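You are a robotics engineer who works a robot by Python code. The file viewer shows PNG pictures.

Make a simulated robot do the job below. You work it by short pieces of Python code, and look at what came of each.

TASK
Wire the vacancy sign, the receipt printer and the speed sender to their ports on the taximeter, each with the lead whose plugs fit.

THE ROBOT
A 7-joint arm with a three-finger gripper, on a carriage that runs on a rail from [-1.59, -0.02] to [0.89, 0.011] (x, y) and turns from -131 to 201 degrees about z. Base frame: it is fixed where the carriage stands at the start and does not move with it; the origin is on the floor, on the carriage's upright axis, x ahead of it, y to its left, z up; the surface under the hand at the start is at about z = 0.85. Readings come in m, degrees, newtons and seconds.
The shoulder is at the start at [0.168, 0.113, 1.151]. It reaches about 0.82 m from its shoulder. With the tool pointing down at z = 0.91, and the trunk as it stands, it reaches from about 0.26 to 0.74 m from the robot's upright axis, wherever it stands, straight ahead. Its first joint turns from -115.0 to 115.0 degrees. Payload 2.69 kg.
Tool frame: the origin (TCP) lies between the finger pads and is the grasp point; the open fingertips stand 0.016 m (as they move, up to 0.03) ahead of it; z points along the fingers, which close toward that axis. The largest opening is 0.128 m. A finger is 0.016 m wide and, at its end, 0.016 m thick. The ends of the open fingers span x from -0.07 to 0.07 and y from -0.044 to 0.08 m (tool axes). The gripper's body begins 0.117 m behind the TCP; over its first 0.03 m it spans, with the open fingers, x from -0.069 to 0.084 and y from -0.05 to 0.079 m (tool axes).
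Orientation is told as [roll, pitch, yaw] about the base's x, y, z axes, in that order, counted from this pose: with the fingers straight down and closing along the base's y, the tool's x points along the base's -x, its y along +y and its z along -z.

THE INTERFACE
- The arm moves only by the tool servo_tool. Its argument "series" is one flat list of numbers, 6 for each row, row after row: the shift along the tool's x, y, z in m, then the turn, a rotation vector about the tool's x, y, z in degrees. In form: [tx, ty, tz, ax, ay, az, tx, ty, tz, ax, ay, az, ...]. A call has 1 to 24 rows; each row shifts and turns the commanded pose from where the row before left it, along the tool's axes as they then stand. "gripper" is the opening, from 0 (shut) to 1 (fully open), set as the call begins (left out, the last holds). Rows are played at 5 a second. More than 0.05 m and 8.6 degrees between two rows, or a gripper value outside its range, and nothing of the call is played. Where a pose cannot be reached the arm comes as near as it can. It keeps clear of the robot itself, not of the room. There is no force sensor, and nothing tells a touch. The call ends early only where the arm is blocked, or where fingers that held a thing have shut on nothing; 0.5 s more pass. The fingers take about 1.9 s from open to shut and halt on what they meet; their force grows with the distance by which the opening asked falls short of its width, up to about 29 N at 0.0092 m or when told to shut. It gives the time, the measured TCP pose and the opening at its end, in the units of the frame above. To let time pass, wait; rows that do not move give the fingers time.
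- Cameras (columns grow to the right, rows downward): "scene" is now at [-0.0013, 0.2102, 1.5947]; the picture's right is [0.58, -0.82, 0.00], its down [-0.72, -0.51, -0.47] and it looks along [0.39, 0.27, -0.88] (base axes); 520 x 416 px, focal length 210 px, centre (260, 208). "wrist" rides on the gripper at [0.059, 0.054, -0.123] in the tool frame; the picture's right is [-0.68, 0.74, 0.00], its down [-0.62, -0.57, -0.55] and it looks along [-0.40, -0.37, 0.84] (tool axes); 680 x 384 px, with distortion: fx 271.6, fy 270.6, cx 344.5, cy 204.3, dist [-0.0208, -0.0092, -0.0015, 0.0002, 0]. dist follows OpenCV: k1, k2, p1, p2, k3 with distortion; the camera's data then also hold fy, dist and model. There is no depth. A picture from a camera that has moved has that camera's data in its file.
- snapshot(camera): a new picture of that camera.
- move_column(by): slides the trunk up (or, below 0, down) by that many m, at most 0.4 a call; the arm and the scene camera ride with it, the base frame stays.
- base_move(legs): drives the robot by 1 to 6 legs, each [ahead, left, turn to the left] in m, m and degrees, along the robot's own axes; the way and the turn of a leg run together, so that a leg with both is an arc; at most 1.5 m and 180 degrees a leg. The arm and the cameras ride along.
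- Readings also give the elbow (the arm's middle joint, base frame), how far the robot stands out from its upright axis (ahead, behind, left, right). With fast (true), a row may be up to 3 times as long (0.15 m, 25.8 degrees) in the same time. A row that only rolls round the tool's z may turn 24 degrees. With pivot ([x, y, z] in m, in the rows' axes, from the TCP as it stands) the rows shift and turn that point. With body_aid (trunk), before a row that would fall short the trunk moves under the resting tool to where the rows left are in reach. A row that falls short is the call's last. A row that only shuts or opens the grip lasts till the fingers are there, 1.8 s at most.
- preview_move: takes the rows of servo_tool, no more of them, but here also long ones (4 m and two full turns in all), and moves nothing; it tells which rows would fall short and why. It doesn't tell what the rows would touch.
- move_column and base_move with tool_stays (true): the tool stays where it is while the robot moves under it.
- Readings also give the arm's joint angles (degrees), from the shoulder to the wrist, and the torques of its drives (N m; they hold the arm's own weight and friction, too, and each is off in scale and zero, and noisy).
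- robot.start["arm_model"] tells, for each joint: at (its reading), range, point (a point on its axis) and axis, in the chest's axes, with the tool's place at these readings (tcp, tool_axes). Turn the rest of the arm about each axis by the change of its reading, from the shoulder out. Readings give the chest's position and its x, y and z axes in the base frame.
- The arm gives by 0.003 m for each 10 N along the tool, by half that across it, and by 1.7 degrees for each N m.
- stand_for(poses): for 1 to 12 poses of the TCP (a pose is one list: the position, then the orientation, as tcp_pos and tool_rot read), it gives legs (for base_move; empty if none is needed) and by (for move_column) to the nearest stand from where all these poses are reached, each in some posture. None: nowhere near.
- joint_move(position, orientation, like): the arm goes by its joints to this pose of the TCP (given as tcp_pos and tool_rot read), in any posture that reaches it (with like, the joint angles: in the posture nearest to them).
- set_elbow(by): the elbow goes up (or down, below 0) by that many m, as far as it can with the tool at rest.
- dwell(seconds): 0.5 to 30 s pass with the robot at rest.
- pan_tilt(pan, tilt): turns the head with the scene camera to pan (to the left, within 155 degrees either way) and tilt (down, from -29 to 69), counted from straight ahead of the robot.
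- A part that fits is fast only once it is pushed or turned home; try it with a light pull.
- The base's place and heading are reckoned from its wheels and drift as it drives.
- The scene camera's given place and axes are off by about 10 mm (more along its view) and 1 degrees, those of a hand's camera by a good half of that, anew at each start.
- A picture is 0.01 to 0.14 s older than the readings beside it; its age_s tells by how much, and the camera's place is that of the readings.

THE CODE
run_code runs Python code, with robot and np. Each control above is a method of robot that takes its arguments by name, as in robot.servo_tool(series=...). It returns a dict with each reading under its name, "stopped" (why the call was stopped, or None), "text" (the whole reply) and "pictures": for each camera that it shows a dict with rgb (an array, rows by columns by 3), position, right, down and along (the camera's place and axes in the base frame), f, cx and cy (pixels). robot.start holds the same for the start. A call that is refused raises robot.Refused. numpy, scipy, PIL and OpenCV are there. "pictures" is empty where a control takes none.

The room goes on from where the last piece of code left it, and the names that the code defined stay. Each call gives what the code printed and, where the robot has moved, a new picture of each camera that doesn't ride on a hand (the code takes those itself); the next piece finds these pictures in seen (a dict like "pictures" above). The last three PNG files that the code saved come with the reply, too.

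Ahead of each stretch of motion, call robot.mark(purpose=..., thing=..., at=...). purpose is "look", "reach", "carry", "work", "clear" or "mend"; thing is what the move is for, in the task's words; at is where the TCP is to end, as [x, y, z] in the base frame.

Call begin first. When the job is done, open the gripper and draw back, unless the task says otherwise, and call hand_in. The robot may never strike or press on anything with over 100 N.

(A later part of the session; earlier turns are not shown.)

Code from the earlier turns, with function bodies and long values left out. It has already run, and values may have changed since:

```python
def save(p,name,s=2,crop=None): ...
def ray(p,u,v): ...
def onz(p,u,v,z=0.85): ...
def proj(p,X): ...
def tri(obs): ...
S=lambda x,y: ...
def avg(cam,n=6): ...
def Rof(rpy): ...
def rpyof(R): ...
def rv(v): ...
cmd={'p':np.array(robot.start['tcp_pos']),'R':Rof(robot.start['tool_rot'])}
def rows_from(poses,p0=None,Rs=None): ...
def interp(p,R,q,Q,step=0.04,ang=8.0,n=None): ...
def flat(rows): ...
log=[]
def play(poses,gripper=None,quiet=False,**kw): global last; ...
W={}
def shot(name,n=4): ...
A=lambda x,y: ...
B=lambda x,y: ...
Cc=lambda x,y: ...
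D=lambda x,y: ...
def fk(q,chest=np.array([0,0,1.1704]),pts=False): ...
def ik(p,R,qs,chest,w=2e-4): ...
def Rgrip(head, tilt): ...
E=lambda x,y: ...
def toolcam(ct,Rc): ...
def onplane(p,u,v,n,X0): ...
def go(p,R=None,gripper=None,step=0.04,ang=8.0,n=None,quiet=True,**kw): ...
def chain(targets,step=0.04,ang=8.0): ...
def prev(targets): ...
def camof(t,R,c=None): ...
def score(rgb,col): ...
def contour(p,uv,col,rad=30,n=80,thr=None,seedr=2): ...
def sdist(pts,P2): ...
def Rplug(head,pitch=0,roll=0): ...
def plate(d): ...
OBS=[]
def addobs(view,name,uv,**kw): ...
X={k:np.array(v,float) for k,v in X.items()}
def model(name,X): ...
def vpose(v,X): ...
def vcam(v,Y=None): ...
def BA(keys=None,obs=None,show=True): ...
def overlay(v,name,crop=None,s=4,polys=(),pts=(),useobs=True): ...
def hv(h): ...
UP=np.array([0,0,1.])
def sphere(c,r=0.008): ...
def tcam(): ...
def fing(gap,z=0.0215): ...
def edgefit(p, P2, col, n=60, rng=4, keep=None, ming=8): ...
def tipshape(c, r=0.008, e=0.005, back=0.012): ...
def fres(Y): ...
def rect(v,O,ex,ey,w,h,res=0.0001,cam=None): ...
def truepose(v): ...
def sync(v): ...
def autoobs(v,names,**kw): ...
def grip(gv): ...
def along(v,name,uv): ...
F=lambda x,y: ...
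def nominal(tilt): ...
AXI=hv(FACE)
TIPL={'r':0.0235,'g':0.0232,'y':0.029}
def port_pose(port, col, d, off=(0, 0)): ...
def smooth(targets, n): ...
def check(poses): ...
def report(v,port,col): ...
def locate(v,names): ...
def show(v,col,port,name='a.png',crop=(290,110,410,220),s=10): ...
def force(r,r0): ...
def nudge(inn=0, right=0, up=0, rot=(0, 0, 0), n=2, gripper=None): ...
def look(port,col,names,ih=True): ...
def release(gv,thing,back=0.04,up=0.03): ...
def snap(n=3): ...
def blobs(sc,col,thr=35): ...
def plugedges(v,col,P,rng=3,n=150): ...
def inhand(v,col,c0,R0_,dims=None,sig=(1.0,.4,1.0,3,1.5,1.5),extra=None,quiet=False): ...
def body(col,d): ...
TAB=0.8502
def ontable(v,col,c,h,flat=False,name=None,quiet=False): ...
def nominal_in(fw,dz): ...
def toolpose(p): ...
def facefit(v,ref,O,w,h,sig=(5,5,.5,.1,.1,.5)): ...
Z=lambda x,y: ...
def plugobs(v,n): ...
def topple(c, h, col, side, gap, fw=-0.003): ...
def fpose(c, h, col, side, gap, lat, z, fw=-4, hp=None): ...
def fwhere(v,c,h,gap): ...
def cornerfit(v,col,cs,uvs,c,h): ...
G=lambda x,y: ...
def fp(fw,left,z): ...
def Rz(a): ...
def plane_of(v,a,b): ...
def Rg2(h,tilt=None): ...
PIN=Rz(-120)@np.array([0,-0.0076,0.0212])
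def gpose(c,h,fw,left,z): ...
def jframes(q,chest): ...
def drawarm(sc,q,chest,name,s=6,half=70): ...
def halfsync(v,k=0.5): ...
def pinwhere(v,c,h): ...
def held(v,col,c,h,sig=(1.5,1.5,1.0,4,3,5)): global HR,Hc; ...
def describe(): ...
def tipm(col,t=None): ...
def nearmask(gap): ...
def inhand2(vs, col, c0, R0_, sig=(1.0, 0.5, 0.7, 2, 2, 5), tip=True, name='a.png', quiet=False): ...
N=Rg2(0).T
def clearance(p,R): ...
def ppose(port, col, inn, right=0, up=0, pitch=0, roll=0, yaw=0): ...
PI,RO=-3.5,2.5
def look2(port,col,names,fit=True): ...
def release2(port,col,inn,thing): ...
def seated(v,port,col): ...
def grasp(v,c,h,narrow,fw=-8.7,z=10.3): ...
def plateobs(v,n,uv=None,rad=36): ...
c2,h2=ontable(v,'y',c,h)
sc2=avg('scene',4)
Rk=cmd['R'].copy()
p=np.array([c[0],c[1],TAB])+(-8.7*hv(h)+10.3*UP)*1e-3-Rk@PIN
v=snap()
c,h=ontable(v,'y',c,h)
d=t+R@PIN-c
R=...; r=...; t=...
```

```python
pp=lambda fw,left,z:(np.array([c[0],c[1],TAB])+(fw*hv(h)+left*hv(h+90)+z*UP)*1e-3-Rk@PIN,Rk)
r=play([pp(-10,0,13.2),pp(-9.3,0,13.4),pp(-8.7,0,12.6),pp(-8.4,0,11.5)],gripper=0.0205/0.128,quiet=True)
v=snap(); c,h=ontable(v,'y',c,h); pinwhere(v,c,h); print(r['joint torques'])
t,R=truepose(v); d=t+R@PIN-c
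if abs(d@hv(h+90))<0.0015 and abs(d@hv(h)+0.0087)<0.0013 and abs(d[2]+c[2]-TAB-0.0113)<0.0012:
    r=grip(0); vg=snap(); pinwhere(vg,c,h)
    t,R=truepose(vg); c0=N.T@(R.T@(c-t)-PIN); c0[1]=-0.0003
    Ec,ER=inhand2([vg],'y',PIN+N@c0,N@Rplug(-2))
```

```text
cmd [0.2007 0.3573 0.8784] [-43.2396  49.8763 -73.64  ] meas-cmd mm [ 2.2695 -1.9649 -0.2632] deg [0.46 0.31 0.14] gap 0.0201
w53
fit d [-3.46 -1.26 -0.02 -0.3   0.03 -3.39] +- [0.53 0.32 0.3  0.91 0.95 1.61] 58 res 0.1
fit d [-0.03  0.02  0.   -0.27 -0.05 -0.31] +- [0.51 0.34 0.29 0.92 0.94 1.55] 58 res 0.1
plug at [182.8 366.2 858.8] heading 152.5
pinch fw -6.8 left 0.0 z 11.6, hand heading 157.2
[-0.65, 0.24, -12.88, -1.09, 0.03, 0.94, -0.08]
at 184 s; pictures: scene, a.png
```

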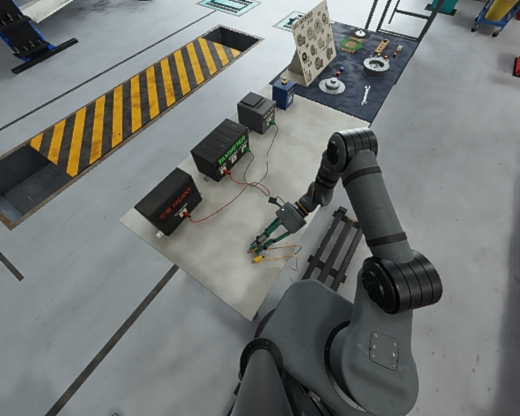

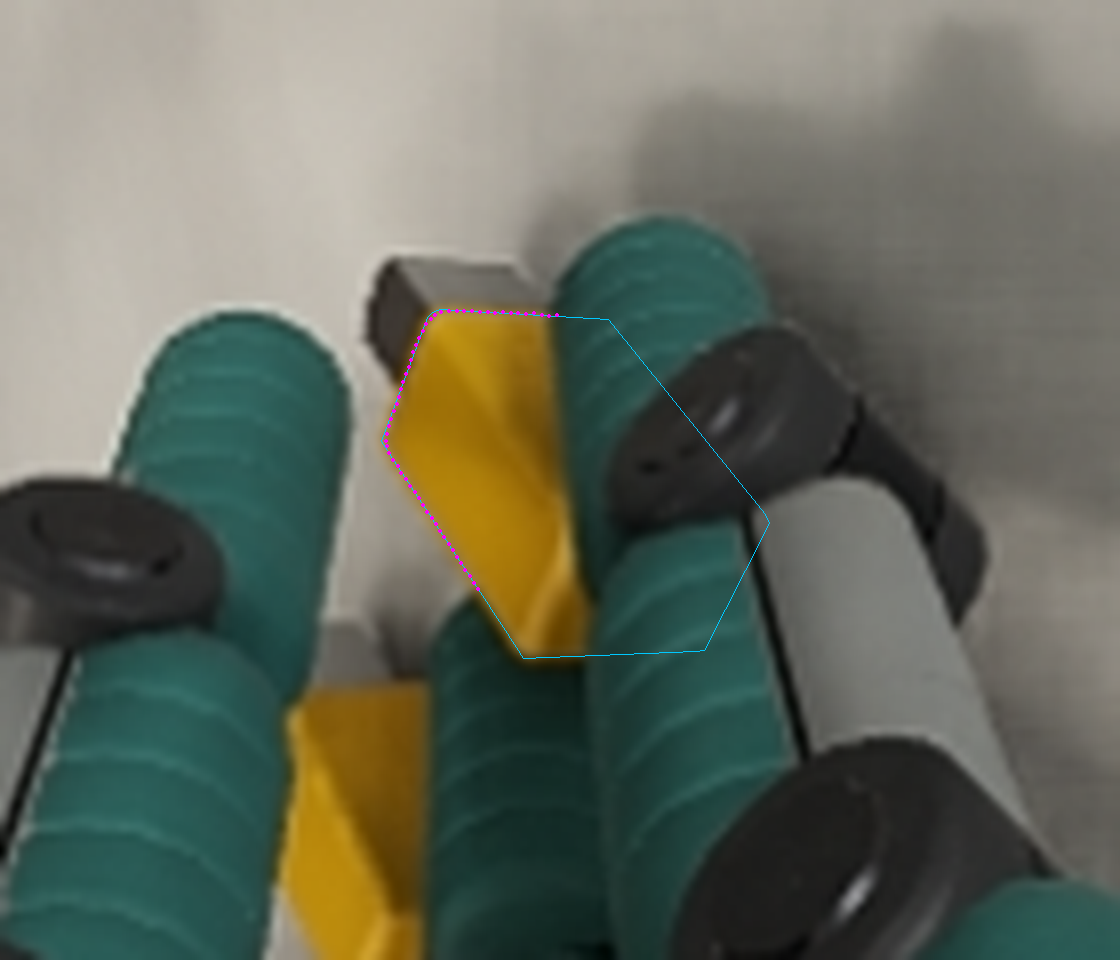

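```python
r=play([pp(-8.3,0,12.0),pp(-9.2,0,11.6)],quiet=True)
v=snap(); c,h=ontable(v,'y',c,h); pinwhere(v,c,h); print(r['joint torques'])
t,R=truepose(v); d=t+R@PIN-c
if abs(d@hv(h+90))<0.0015 and abs(d@hv(h)+0.009)<0.0013 and abs(d[2]+c[2]-TAB-0.0113)<0.0013:
    r=grip(0); vg=snap(); pinwhere(vg,c,h)
    t,R=truepose(vg); c0=N.T@(R.T@(c-t)-PIN); c0[1]=-0.0003
    Ec,ER=inhand2([vg],'y',PIN+N@c0,N@Rplug(-2))
```

```text
cmd [0.2049 0.3561 0.8785] [-43.2396  49.8763 -73.64  ] meas-cmd mm [ 0.5049 -0.0308  0.3368] deg [0.4  0.49 0.07] gap 0.0201
w54
fit d [-1.63 -0.28  0.01 -0.12 -0.07  0.3 ] +- [0.51 0.35 0.29 0.91 0.91 1.41] 62 res 0.11
fit d [-0.03 -0.02  0.02 -0.12 -0.06  0.03] +- [0.5  0.34 0.29 0.91 0.9  1.36] 62 res 0.11
plug at [184.4 365.7 858.9] heading 152.8
pinch fw -8.1 left -1.0 z 12.1, hand heading 157.2
[0.74, 0.99, -14.05, -1.75, 0.43, 0.36, -0.13]
cmd [0.2049 0.3561 0.8785] [-43.2396  49.8763 -73.64  ] meas-cmd mm [ 2.2049  0.8692 -0.8632] deg [0.04 0.32 0.19] gap 0.0184
w55
pinch fw -9.1 left -1.7 z 10.7, hand heading 157.4
fit d [-1.14  0.3  -0.34  0.25  0.56  0.94] +- [0.53 0.33 0.35 1.16 0.56 0.49] 58 44 | from pinch [ 8.   0.  -2.5] skew,nose-down,roll [-1.1  0.6  0.3]
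at 186 s; pictures: scene, a.png
```

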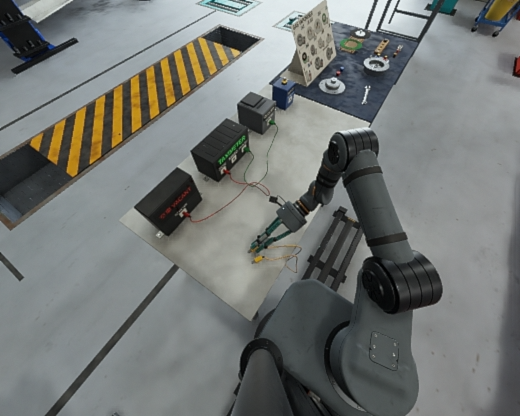

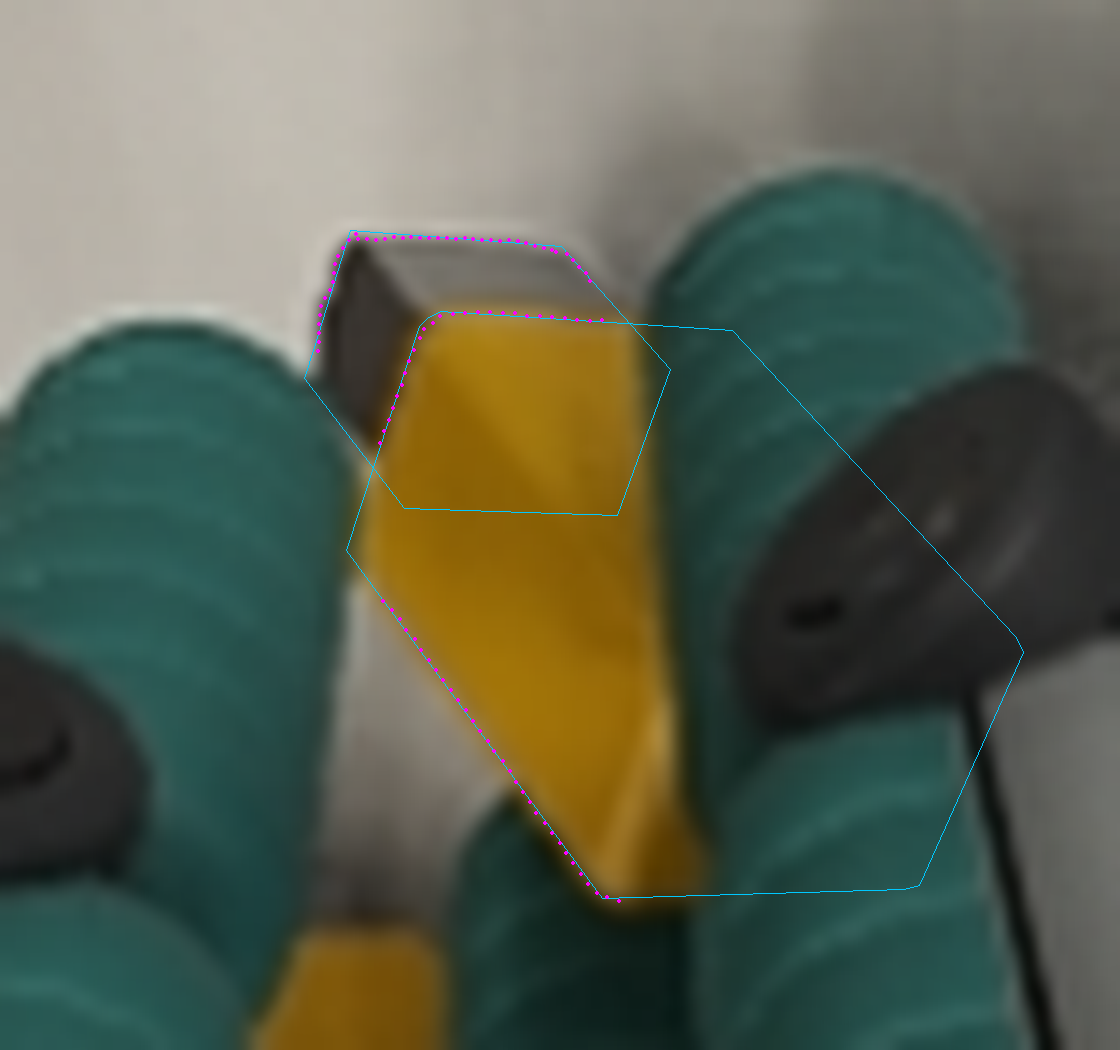

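```python
Hc,HR=Ec,ER@rv([90,0,0]); port,col='SPEED','y'
T=[(cmd['p']+[0.003,0.002,0.04],cmd['R']),([0.30,0.47,0.995],Rg2(122,73)@Rz(-50)),ppose(port,col,-50,-15,55,-10,8,8),ppose(port,col,-24,0,12,-7,RO)]
ps=smooth(T,21)+[ppose(port,col,-18,0,4,-5.5,RO),ppose(port,col,-15,0,1,-5,RO),ppose(port,col,-14,0,0,-5,RO)]
print(len(ps),[int(min(clearance(*p))) for p in ps])
if check(ps):
    robot.mark(purpose='carry',thing='yellow lead, first plug to the taximeter SPEED port',at=list(ppose(port,col,-2.5,0,0,PI,RO)[0]))
    r=play(ps); rfree=r; v=snap(); locate(v,['SPEED','SIGN','PRINTER']); OBS[:]=[o for o in OBS if len(o[2])>5]
    Ec,ER=inhand2([v],'y',Ec,ER); Hc,HR=Ec,ER@rv([90,0,0]); report(v,port,col); overlay(v,'b.png',None,2)
    sc2=avg('scene',3); save(sc2,'c.png',6,(190,120,360,290))
```

```text
24 [40, 59, 72, 85, 97, 108, 116, 122, 125, 124, 131, 134, 131, 127, 120, 112, 102, 91, 76, 52, 30, 18, 13, 12]
every row is in reach
time_s: 191.5
tcp_pos: [0.4455, 0.6029, 0.8986]
tool_rot: [82.7, 29.5, -30.3]
finger_gap: 0.0184
joint angles: [-24.2, -45.2, 84.5, 97.9, 152.7, 104.1, -92.8]
joint torques: [-0.07, 0.07, -16.99, -2.67, -0.08, 1.37, 0.02]
elbow: [0.3122, 0.3306, 1.1648]
joints allow a turn about the tool's z of: [270.0, -80.0]
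trunk travel left (down, up): [-0.788, 0.202]
robot x, y, heading: [0.0016, -0.0033, -0.8]
stands out: [1.101, 1.804, 0.646, 0.219]
chest position: [0.0029, 0.0008, 1.1712]
chest axes: [[0.9999, -0.0126, -0.0001], [0.0126, 0.9999, 0.0], [0.0001, 0.0, 1.0]]
head pan, tilt: [35.2, 61.7]
cmd [0.4439 0.6027 0.8994] [ 82.6781  28.9859 -30.4036] meas-cmd mm [ 1.5711  0.2368 -0.7725] deg [0.28 0.43 0.09] gap 0.0184
w56
v [-0.53 -0.39  0.2   0.02 -0.   -0.  ] [('SPEED', 50, 0.06), ('SIGN', 65, 0.08), ('PRINTER', 52, 0.09)]
fit d [-0.16  0.02  0.11  1.71 -0.63  0.17] +- [0.55 0.33 0.35 1.34 0.6  0.55] 58 27 | from pinch [ 7.8  0.1 -2.3] skew,nose-down,roll [-0.9 -0.1  2. ]
tip rel port: right 0.31 up -0.63 in -13.64 ang [4.6  4.79 0.54]
at 192 s; pictures: scene, a.png, b.png, c.png
```

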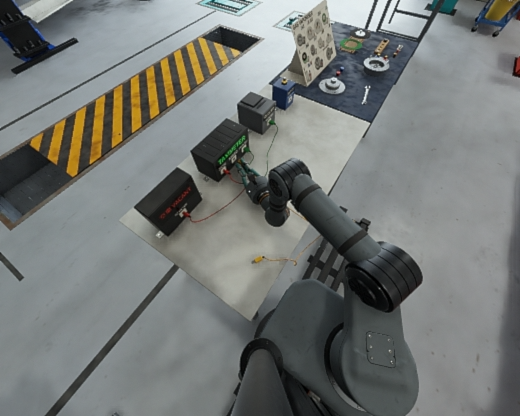

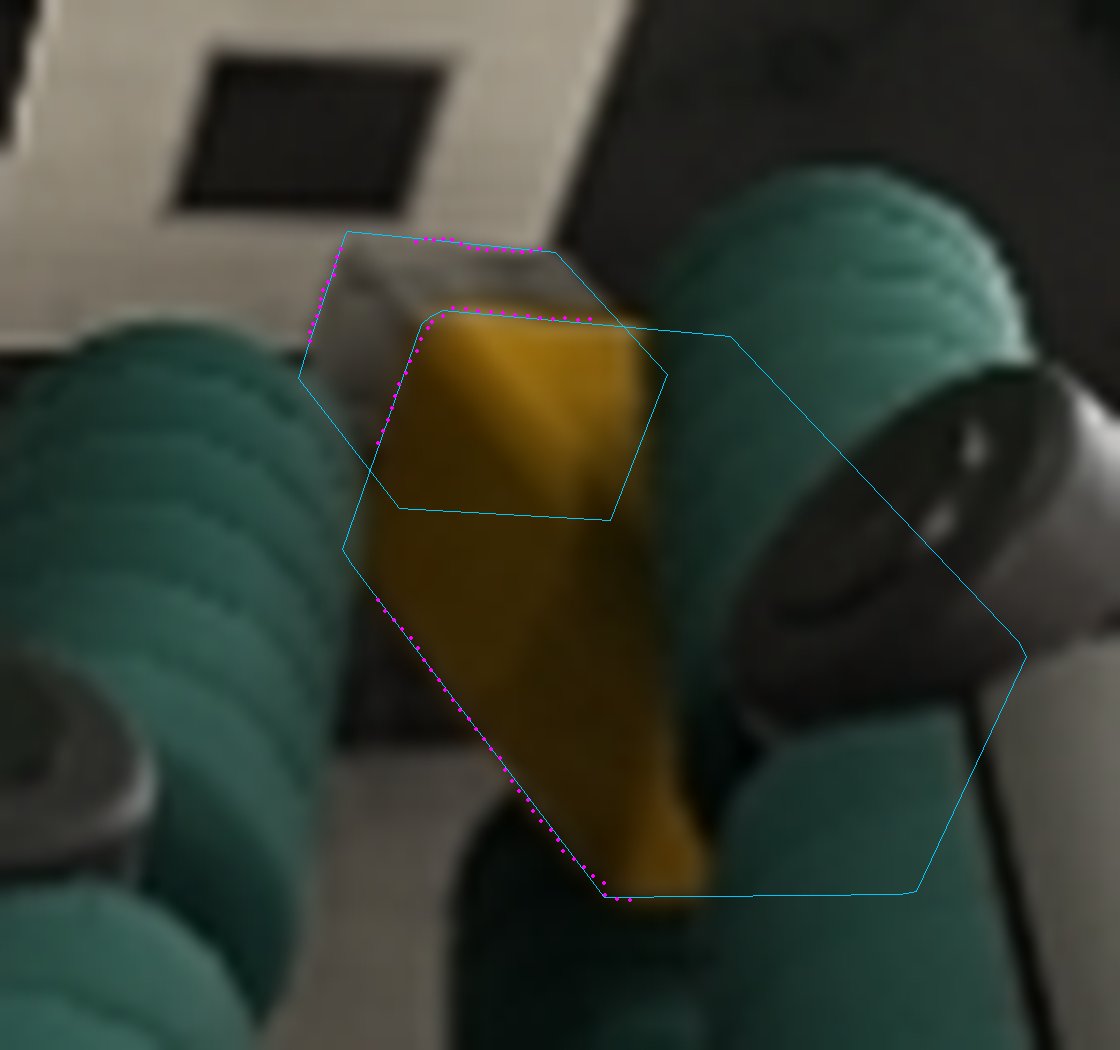

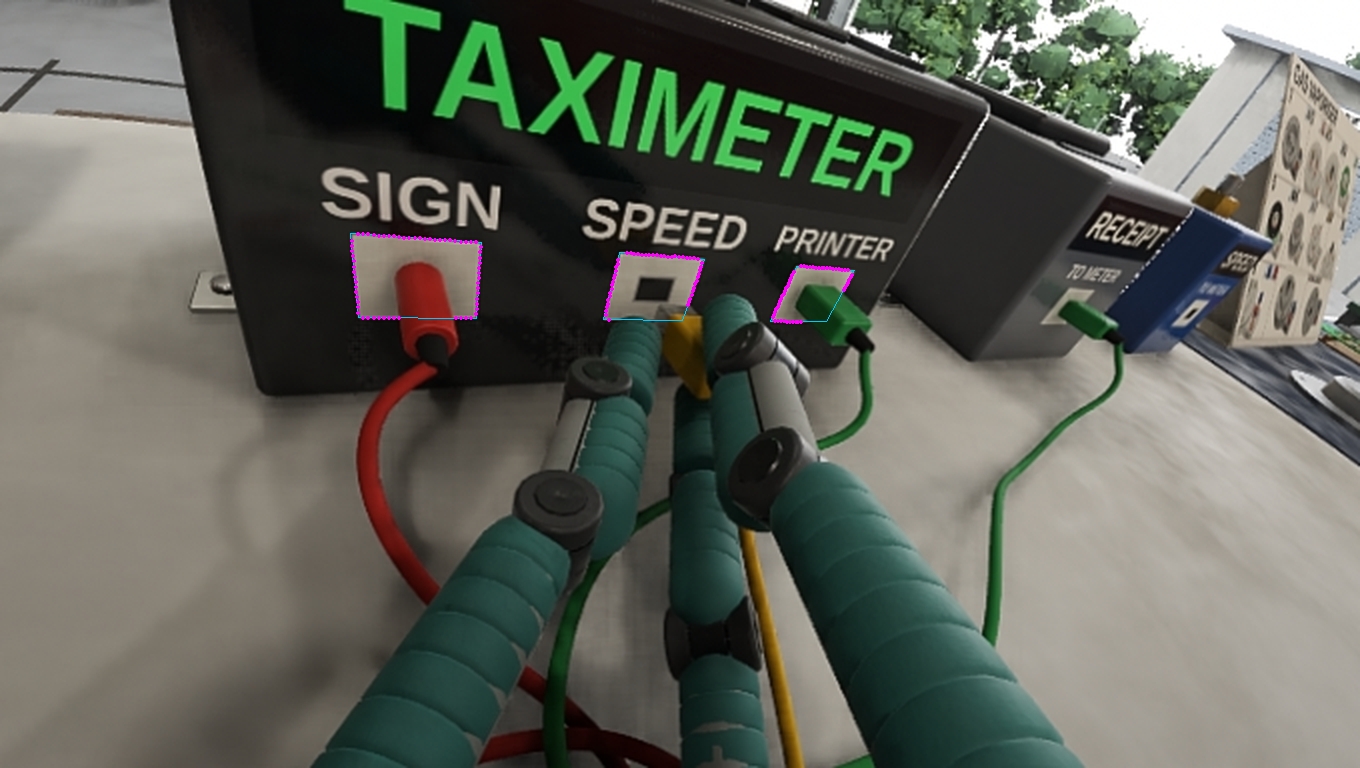

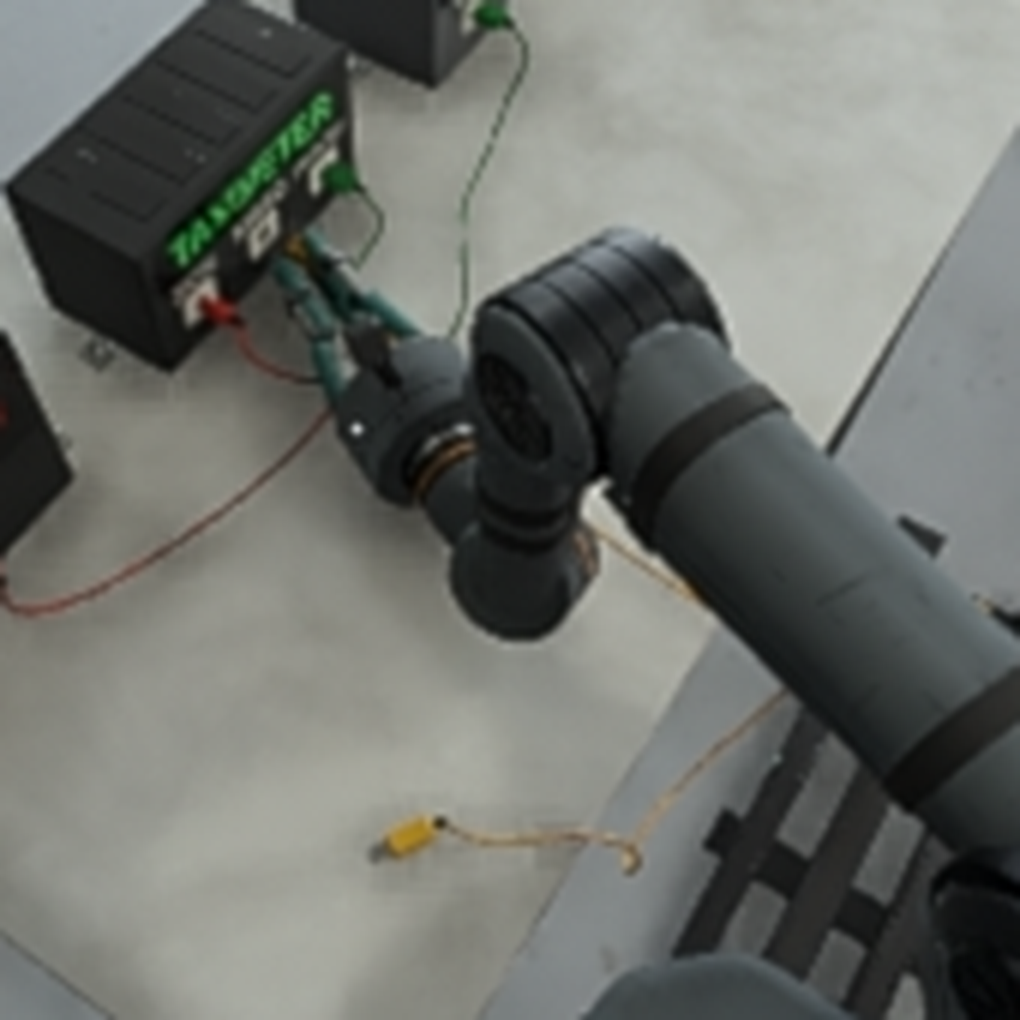

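```python
ER=ER@rv([-0.8,0,0]); Hc,HR=Ec,ER@rv([90,0,0])
sync(v); r=go(*ppose(port,col,-2.5,0,0,PI,RO),n=4); v=look2(port,col,['SPEED','SIGN','PRINTER']); rfree=r
```

```text
cmd [0.4436 0.6144 0.8978] [ 84.8426  29.0015 -29.9235] meas-cmd mm [-0.8184  0.7135  0.8445] deg [-0.33 -0.16  0.04] gap 0.0184
w57
force by hand: right 0.7 up -0.0 in 1.1 [-0.43  0.11 -0.22 -0.29  0.09  0.05 -0.07]
v [-0.18 -0.55 -0.55 -0.01  0.01  0.02] [('SPEED', 35, 0.15), ('SIGN', 64, 0.08), ('PRINTER', 52, 0.08)]
tip rel port: right -0.70 up -0.04 in -2.21 ang [ 2.44  3.77 -0.01]
clearance [ 7.8 43.9 23.9] [-26.0, -44.3, 86.2, 94.6, 154.2, 103.9, -93.6]
fit d [-0.04  0.03  0.05  0.89  0.2  -0.34] +- [0.8  0.49 0.55 1.9  1.4  1.08] 57 0 | from pinch [ 7.8  0.1 -2.3] skew,nose-down,roll [-1.2  0.1  2.1]
seen plug tip: right -0.65 up 0.08 in -2.24 [ 3.32  3.43 -0.24]
at 193 s; pictures: scene, a.png
```

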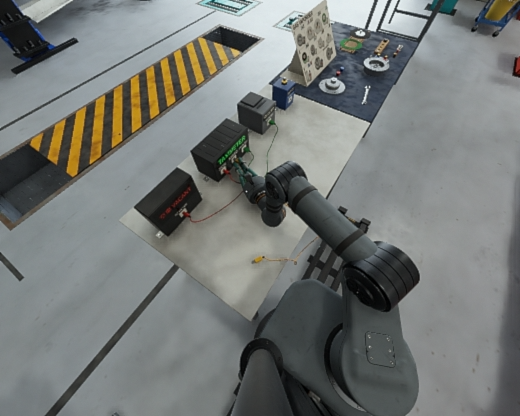

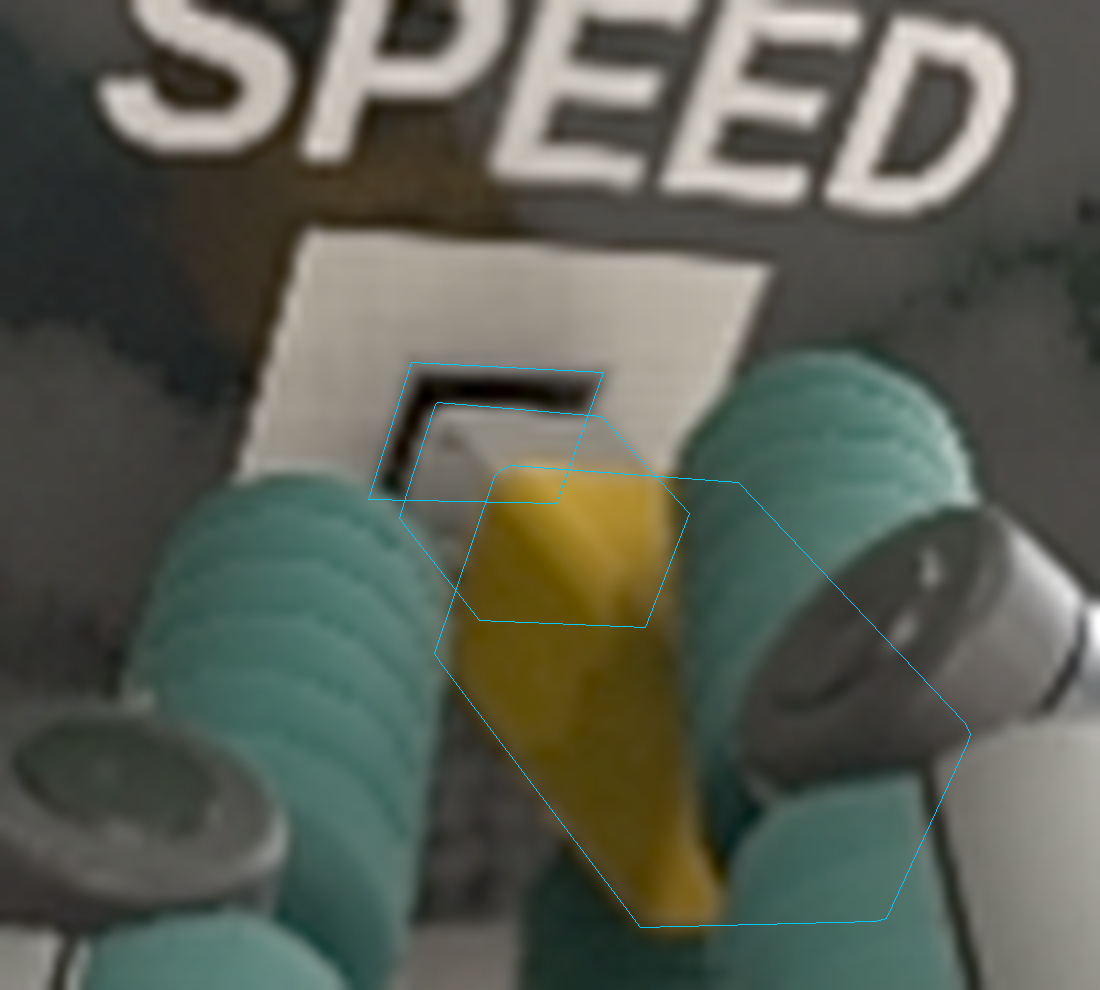

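```python
def tipin(v,port,col):
    t,R=truepose(v); tip=t+R@(Hc+HR[:,0]*TIPL[col]); return (tip-X[port][:3]*1e-3)@AXI*1000
sync(v)
robot.mark(purpose='work',thing='yellow lead, first plug into the taximeter SPEED port',at=list(ppose(port,col,12.5,0,0,PI,RO)[0]))
r=play([ppose(port,col,a,b,0,PI,RO,y) for a,b,y in [(-0.8,0,0),(1,0,0),(3.5,0,0),(6.5,0,0)]],quiet=True)
v=look2(port,col,['SPEED','SIGN','PRINTER'])
if tipin(v,port,col)>3:
    r=play([ppose(port,col,a,b,0,PI,RO,y) for a,b,y in [(9,-.1,.1),(12.6,-1,.4),(16.6,-2,.7),(19.6,-3,.9),(22.6,-3.7,1.1),(24.6,-4.1,1.2)]],quiet=True)
    v=look2(port,col,['SPEED','SIGN','PRINTER'])
```

```text
cmd [0.4435 0.6234 0.8978] [ 84.8426  29.0015 -29.9235] meas-cmd mm [ 0.6947 -2.3858  0.9445] deg [ 0.27 -0.16  0.05] gap 0.0184
w58
force by hand: right 2.4 up -1.7 in 5.9 [-0.78 -0.11  0.07 -1.3  -0.19 -0.34  0.04]
v [-0.47 -1.1  -0.8  -0.02  0.02 -0.04] [('SPEED', 27, 0.1), ('SIGN', 64, 0.06), ('PRINTER', 52, 0.08)]
tip rel port: right -0.29 up 0.30 in 3.66 ang [ 2.38  3.19 -0.1 ]
clearance [ 6.5 42.3 21.1] [-27.0, -43.4, 87.1, 92.6, 154.8, 103.2, -93.2]
fit d [-0.15 -0.02  0.14  1.84 -0.17 -0.38] +- [0.8  0.49 0.55 1.92 1.44 1.09] 57 0 | from pinch [ 7.7  0.  -2.2] skew,nose-down,roll [-1.3 -0.2  3. ]
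seen plug tip: right -0.50 up 0.52 in 3.53 [4.22 2.8  0.01]
cmd [0.4402 0.6411 0.8978] [ 84.8426  29.0015 -28.7235] meas-cmd mm [  3.1175 -11.5574   0.8445] deg [ 0.35 -0.2  -1.2 ] gap 0.0184
w59
force by hand: right 3.5 up -1.6 in 20.0 [-5.5  -3.08 -4.28 -4.6  -1.97 -0.92  0.04]
v [-0.42 -0.84 -0.33 -0.02 -0.   -0.  ] [('SPEED', 18, 0.13), ('SIGN', 63, 0.09), ('PRINTER', 52, 0.07)]
tip rel port: right -0.32 up 0.06 in 12.19 ang [ 2.35  3.14 -0.15]
clearance [ 6.1 41.9 20.5] [-28.7, -41.8, 87.5, 90.6, 156.0, 100.9, -92.4]
fit d [-0.06  0.04  0.03  0.92  0.29 -0.46] +- [0.8  0.49 0.55 1.87 1.4  1.08] 58 0 | from pinch [ 7.8  0.1 -2.3] skew,nose-down,roll [-1.3  0.2  2.1]
seen plug tip: right -0.20 up 0.23 in 12.13 [ 3.27  2.69 -0.47]
at 195 s; pictures: scene, a.png
```

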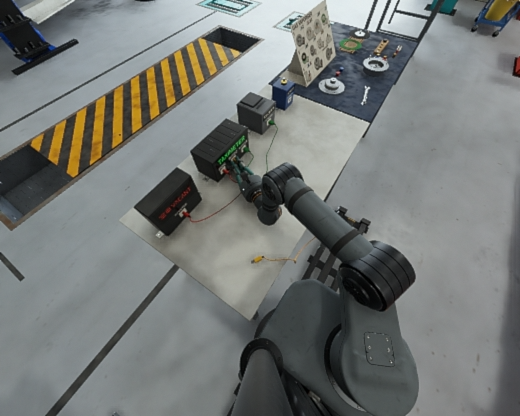

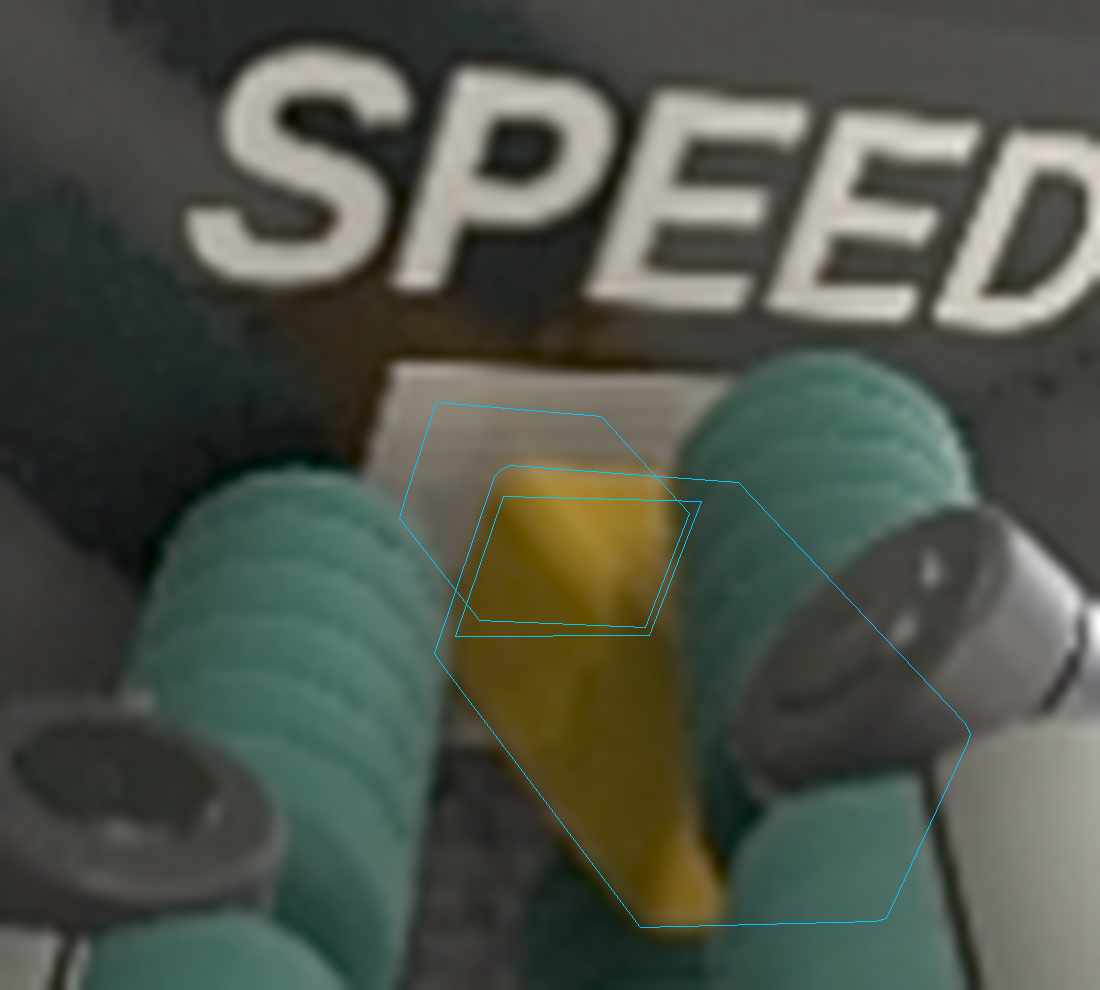

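```python
ps=[ppose(port,col,a,b,0,PI,RO,y) for a,b,y in [(26,-4.3,1.3),(26,-4.3,1.3),(20.6,-3,.9),(15.6,-1.5,.5),(11.6,-.2,.2),(8.6,0.6,0)]]
r=play(ps,quiet=True); v=look2(port,col,['SPEED','SIGN','PRINTER'])
```

```text
cmd [0.4441 0.6255 0.8978] [ 84.8426  29.0015 -29.9235] meas-cmd mm [-0.3789  3.8068  0.9445] deg [-0.   -0.46  0.7 ] gap 0.0184
w60
force by hand: right -2.1 up 0.7 in -6.6 [ 2.03  0.05  1.96  1.17  0.31  0.21 -0.04]
v [-0.52 -0.71 -0.02  0.02  0.06 -0.1 ] [('SPEED', 18, 0.16), ('SIGN', 63, 0.06), ('PRINTER', 51, 0.1)]
tip rel port: right -0.39 up 0.06 in 12.04 ang [2.15 3.43 0.4 ]
clearance [ 6.6 42.8 21.4] [-27.8, -42.4, 87.0, 91.6, 154.7, 101.9, -93.0]
fit d [-0.16  0.02  0.07  1.29  0.18 -0.37] +- [0.8  0.49 0.55 1.86 1.42 1.08] 58 0 | from pinch [ 7.7  0.1 -2.3] skew,nose-down,roll [-1.3  0.1  2.5]
seen plug tip: right -0.37 up 0.22 in 11.89 [3.43 3.06 0.18]
at 197 s; pictures: scene, a.png
```

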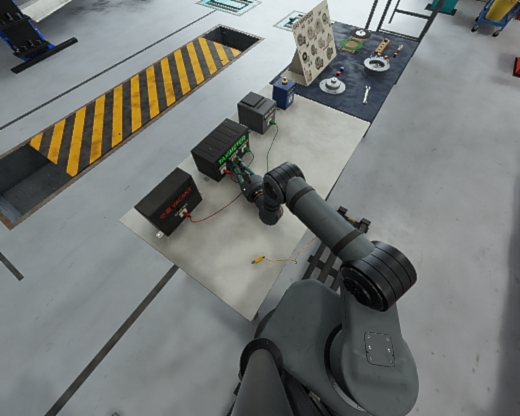

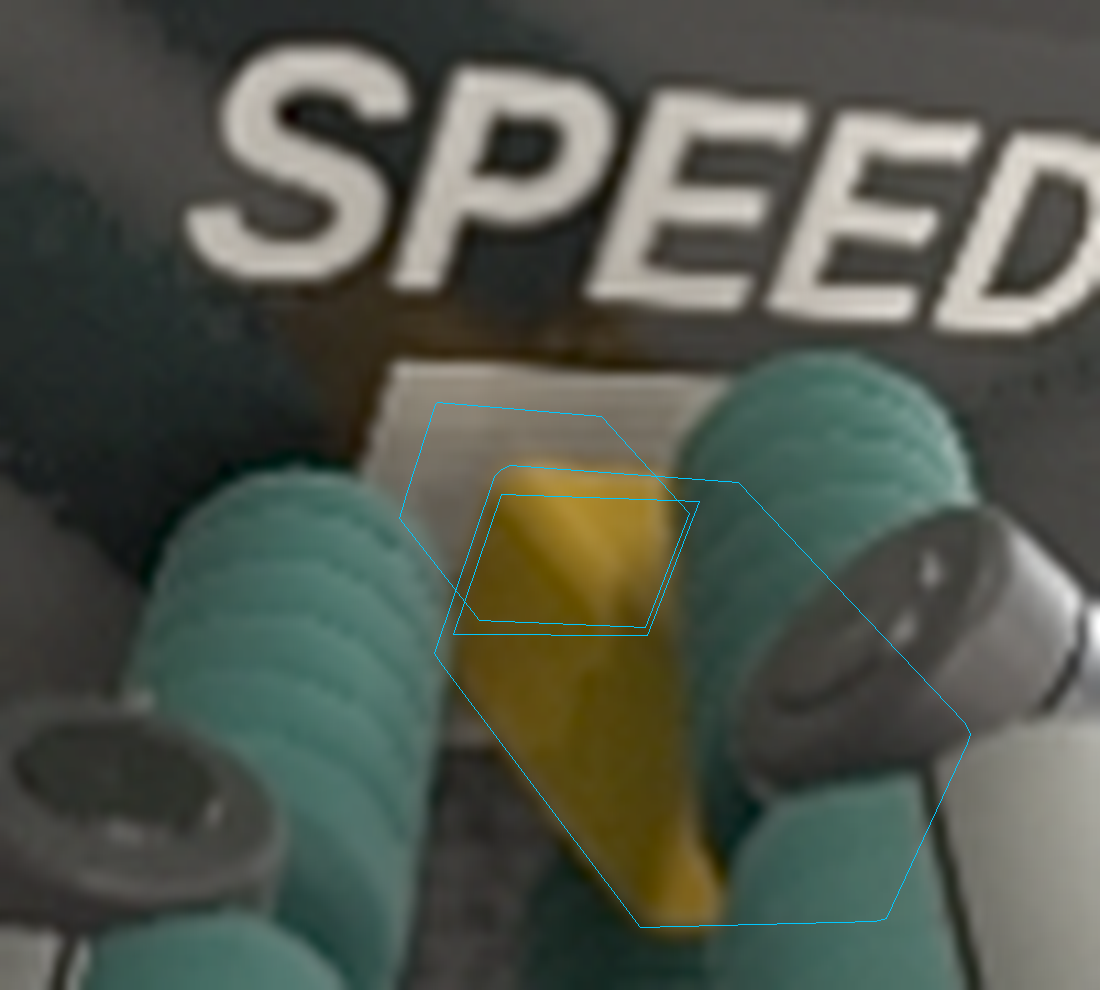

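```python
def release2(port,col,inn,thing,g=0.205):
    ps=[ppose(port,col,inn+a,b,c_,p_,RO,y) for a,b,c_,p_,y in[(0,0.6,0,PI,0),(0,0.6,0,PI,0),(-4,-3,0,PI-1,0),(-14,-12,1,PI-4,1),(-24,-19,6,PI-7,3),(-30,-22,24,PI-9,6),(-34,-24,40,PI-10,9)]]
    if check(ps):
        robot.mark(purpose='clear',thing=thing,at=list(ps[-1][0])); return play(ps,gripper=g)
r=release2(port,col,8.6,'yellow lead, first plug')
v=snap(); locate(v,['SPEED','SIGN','PRINTER']); OBS[:]=[o for o in OBS if len(o[2])>5]
pts,poly=seated(v,'SPEED','y'); seated(v,'SIGN','r'); seated(v,'PRINTER','g')
u=proj(vcam(v),X['SPEED'][:3]*1e-3)[0]; overlay(v,'a.png',(u[0]-60,u[1]-50,u[0]+70,u[1]+70),8,polys=[poly],pts=[pts],useobs=False)
save(W[v],'b.png',2); sc2=avg('scene',3); save(sc2,'c.png',6,(190,120,360,290)); print(blobs(sc2,'y'))
```

```text
every row is in reach
time_s: 198.7
tcp_pos: [0.4274, 0.5898, 0.9438]
tool_rot: [75.5, 23.7, -25.1]
finger_gap: 0.0256
joint angles: [-19.5, -47.1, 68.0, 112.9, 147.3, 92.9, -93.5]
joint torques: [-0.17, 0.02, -16.13, -3.19, -0.09, 1.57, -0.06]
elbow: [0.328, 0.3038, 1.2418]
joints allow a turn about the tool's z of: [270.0, -80.0]
trunk travel left (down, up): [-0.788, 0.202]
robot x, y, heading: [0.0016, -0.0033, -0.8]
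stands out: [1.101, 1.804, 0.634, 0.218]
chest position: [0.0014, -0.0003, 1.1682]
chest axes: [[0.9999, -0.0126, 0.0001], [0.0126, 0.9999, -0.0003], [-0.0001, 0.0003, 1.0]]
head pan, tilt: [35.2, 61.7]
cmd [0.4274 0.5902 0.946 ] [ 75.4608  23.5817 -25.0912] meas-cmd mm [ 0.0256 -0.4497 -2.1514] deg [ 0.08  0.09 -0.02] gap 0.0256
w61
v [-0.16 -0.56  0.15 -0.01 -0.03 -0.01] [('SPEED', 27, 0.15), ('SIGN', 61, 0.1), ('PRINTER', 24, 0.17)]
fit d [ 0.32 -0.59  0.44  0.05 -0.3   2.25] +- [0.29 0.13 0.17 1.54 1.29 1.03] 118 res 0.27
SPEED gap between body and plate 0.7 mm, right 0.6 up 0.4
fit d [-0.14  0.02  0.04  0.11 -2.74 -0.  ] +- [0.31 0.07 0.2  1.96 1.34 0.48] 132 res 0.16
SIGN gap between body and plate 1.1 mm, right -0.0 up 0.0
fit d [ 0.33 -0.1   0.13 -0.62  0.3   0.43] +- [0.33 0.18 0.16 1.84 1.27 1.51] 59 res 0.2
PRINTER gap between body and plate 0.7 mm, right 0.1 up 0.1
[(array([157.3, 322.9, 858. ]), 149, 47)]
at 199 s; pictures: scene, a.png, b.png, c.png
```

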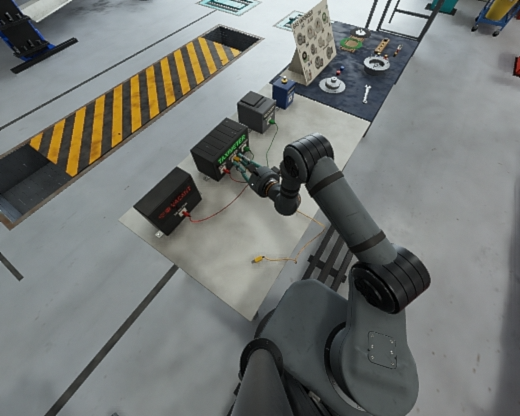

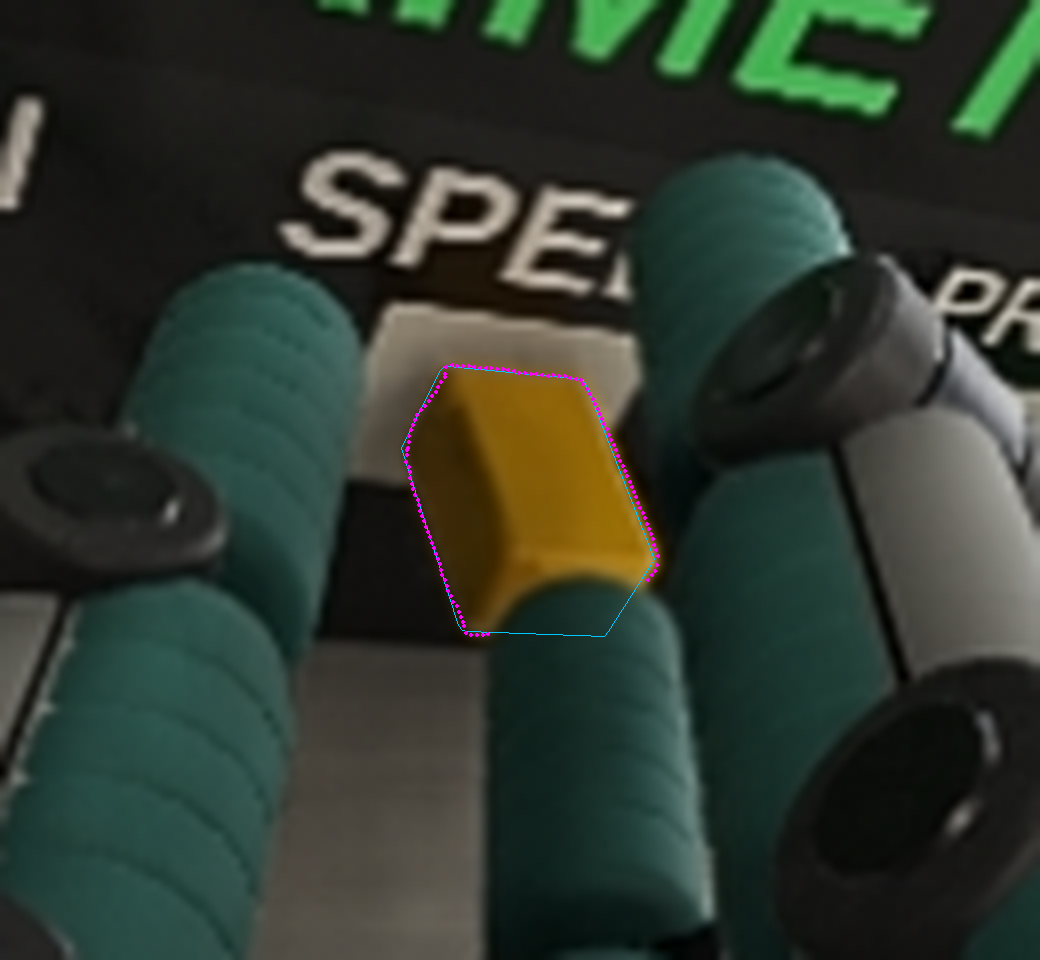

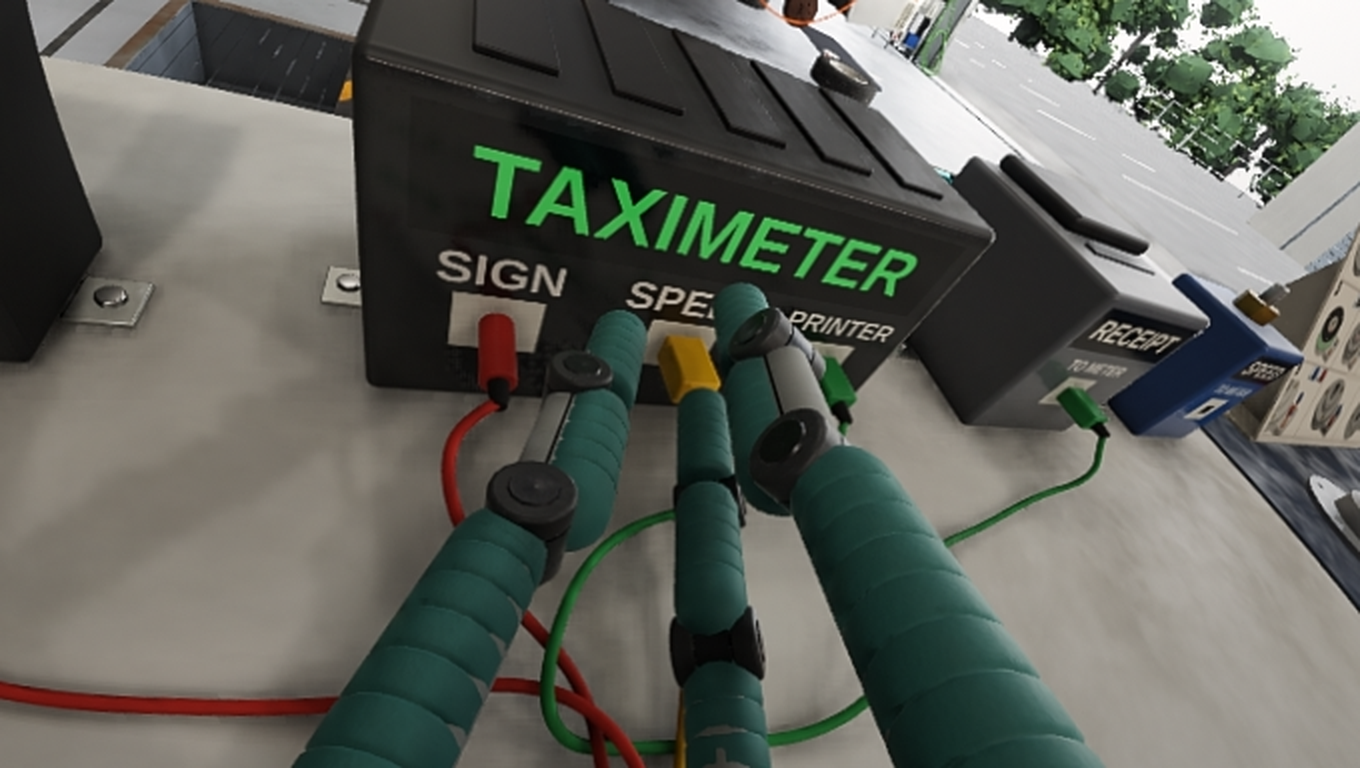

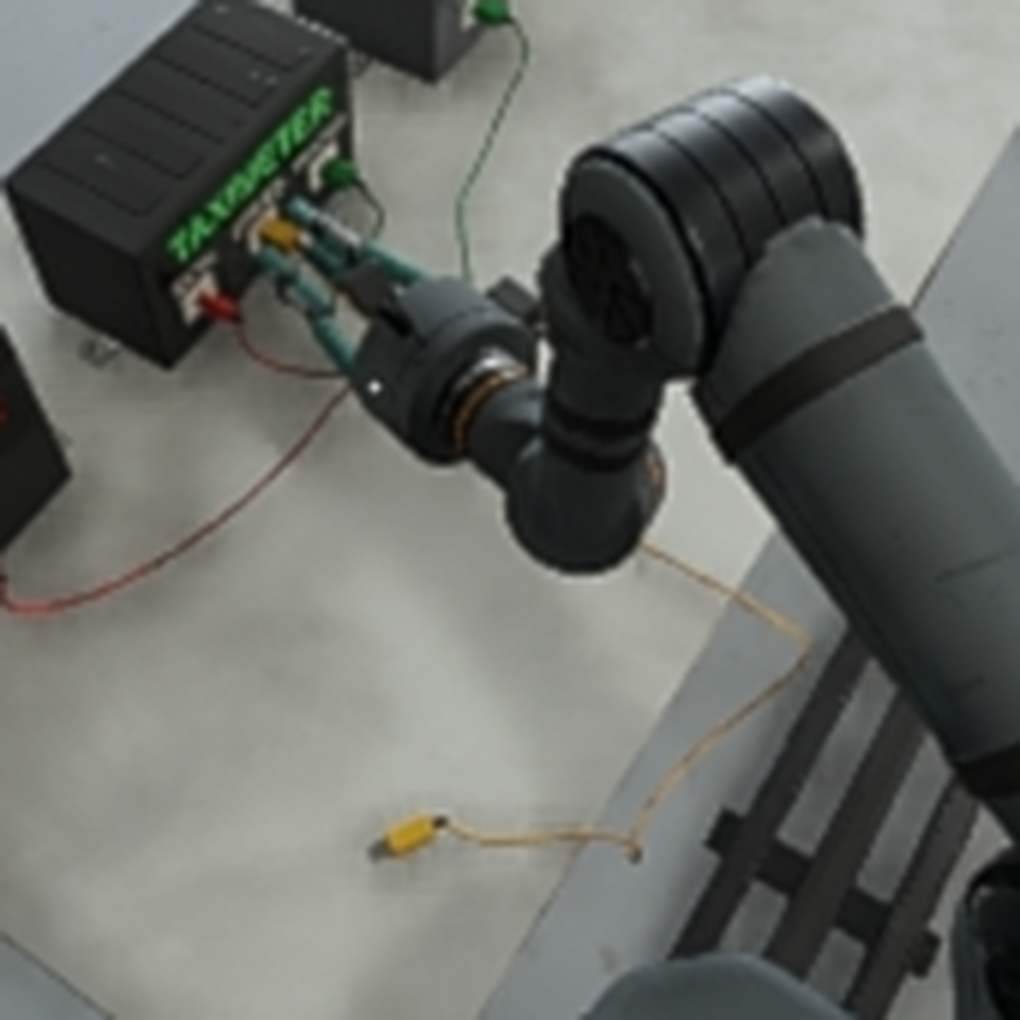

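```python
sync(v); c,h=np.array([0.161,0.3305,0.859]),151.0
ps=smooth([([0.385,0.53,0.985],Rg2(90,76)@Rz(-75)),([0.27,0.40,0.96],Rg2(135,68)@Rz(-28)),gpose(c,h,-16,0,50),gpose(c,h,-12,0,26)],18)+[gpose(c,h,-11,0,22)]
if check(ps):
    robot.mark(purpose='reach',thing='yellow lead, second plug',at=list(gpose(c,h,-9,0,11.5)[0]))
    r=play(ps); v=snap(); c,h=ontable(v,'y',c,h); pinwhere(v,c,h)
```

```text
every row is in reach
time_s: 202.8
tcp_pos: [0.1863, 0.3156, 0.8904]
tool_rot: [-43.0, 49.8, -73.6]
finger_gap: 0.0256
joint angles: [-9.7, -35.9, 65.2, 122.6, 52.6, 69.6, 2.4]
joint torques: [-0.4, -0.1, -12.79, 0.52, -0.15, 1.25, -0.07]
elbow: [0.412, 0.2182, 1.2563]
joints allow a turn about the tool's z of: [170.0, -210.0]
trunk travel left (down, up): [-0.788, 0.202]
robot x, y, heading: [0.0016, -0.0033, -0.8]
stands out: [1.101, 1.804, 0.368, 0.219]
chest position: [0.0013, -0.0007, 1.1684]
chest axes: [[0.9999, -0.0126, 0.0001], [0.0126, 0.9999, 0.0001], [-0.0001, -0.0001, 1.0]]
head pan, tilt: [35.2, 61.7]
cmd [0.1846 0.3192 0.8889] [-43.2396  49.8763 -73.8838] meas-cmd mm [ 1.7331 -3.6473  1.5368] deg [-0.03 -0.17  0.1 ] gap 0.0256
w62
fit d [-0.26 -0.3  -0.   -0.18  0.13 -2.85] +- [0.44 0.3  0.29 0.94 0.85 1.14] 64 res 0.11
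fit d [-0.01 -0.   -0.   -0.18  0.1  -0.06] +- [0.42 0.31 0.29 0.94 0.85 1.12] 64 res 0.11
plug at [161.4 330.6 858.8] heading 148.1
pinch fw -13.8 left 1.0 z 22.9, hand heading 157.0
at 203 s; pictures: scene, a.png
```

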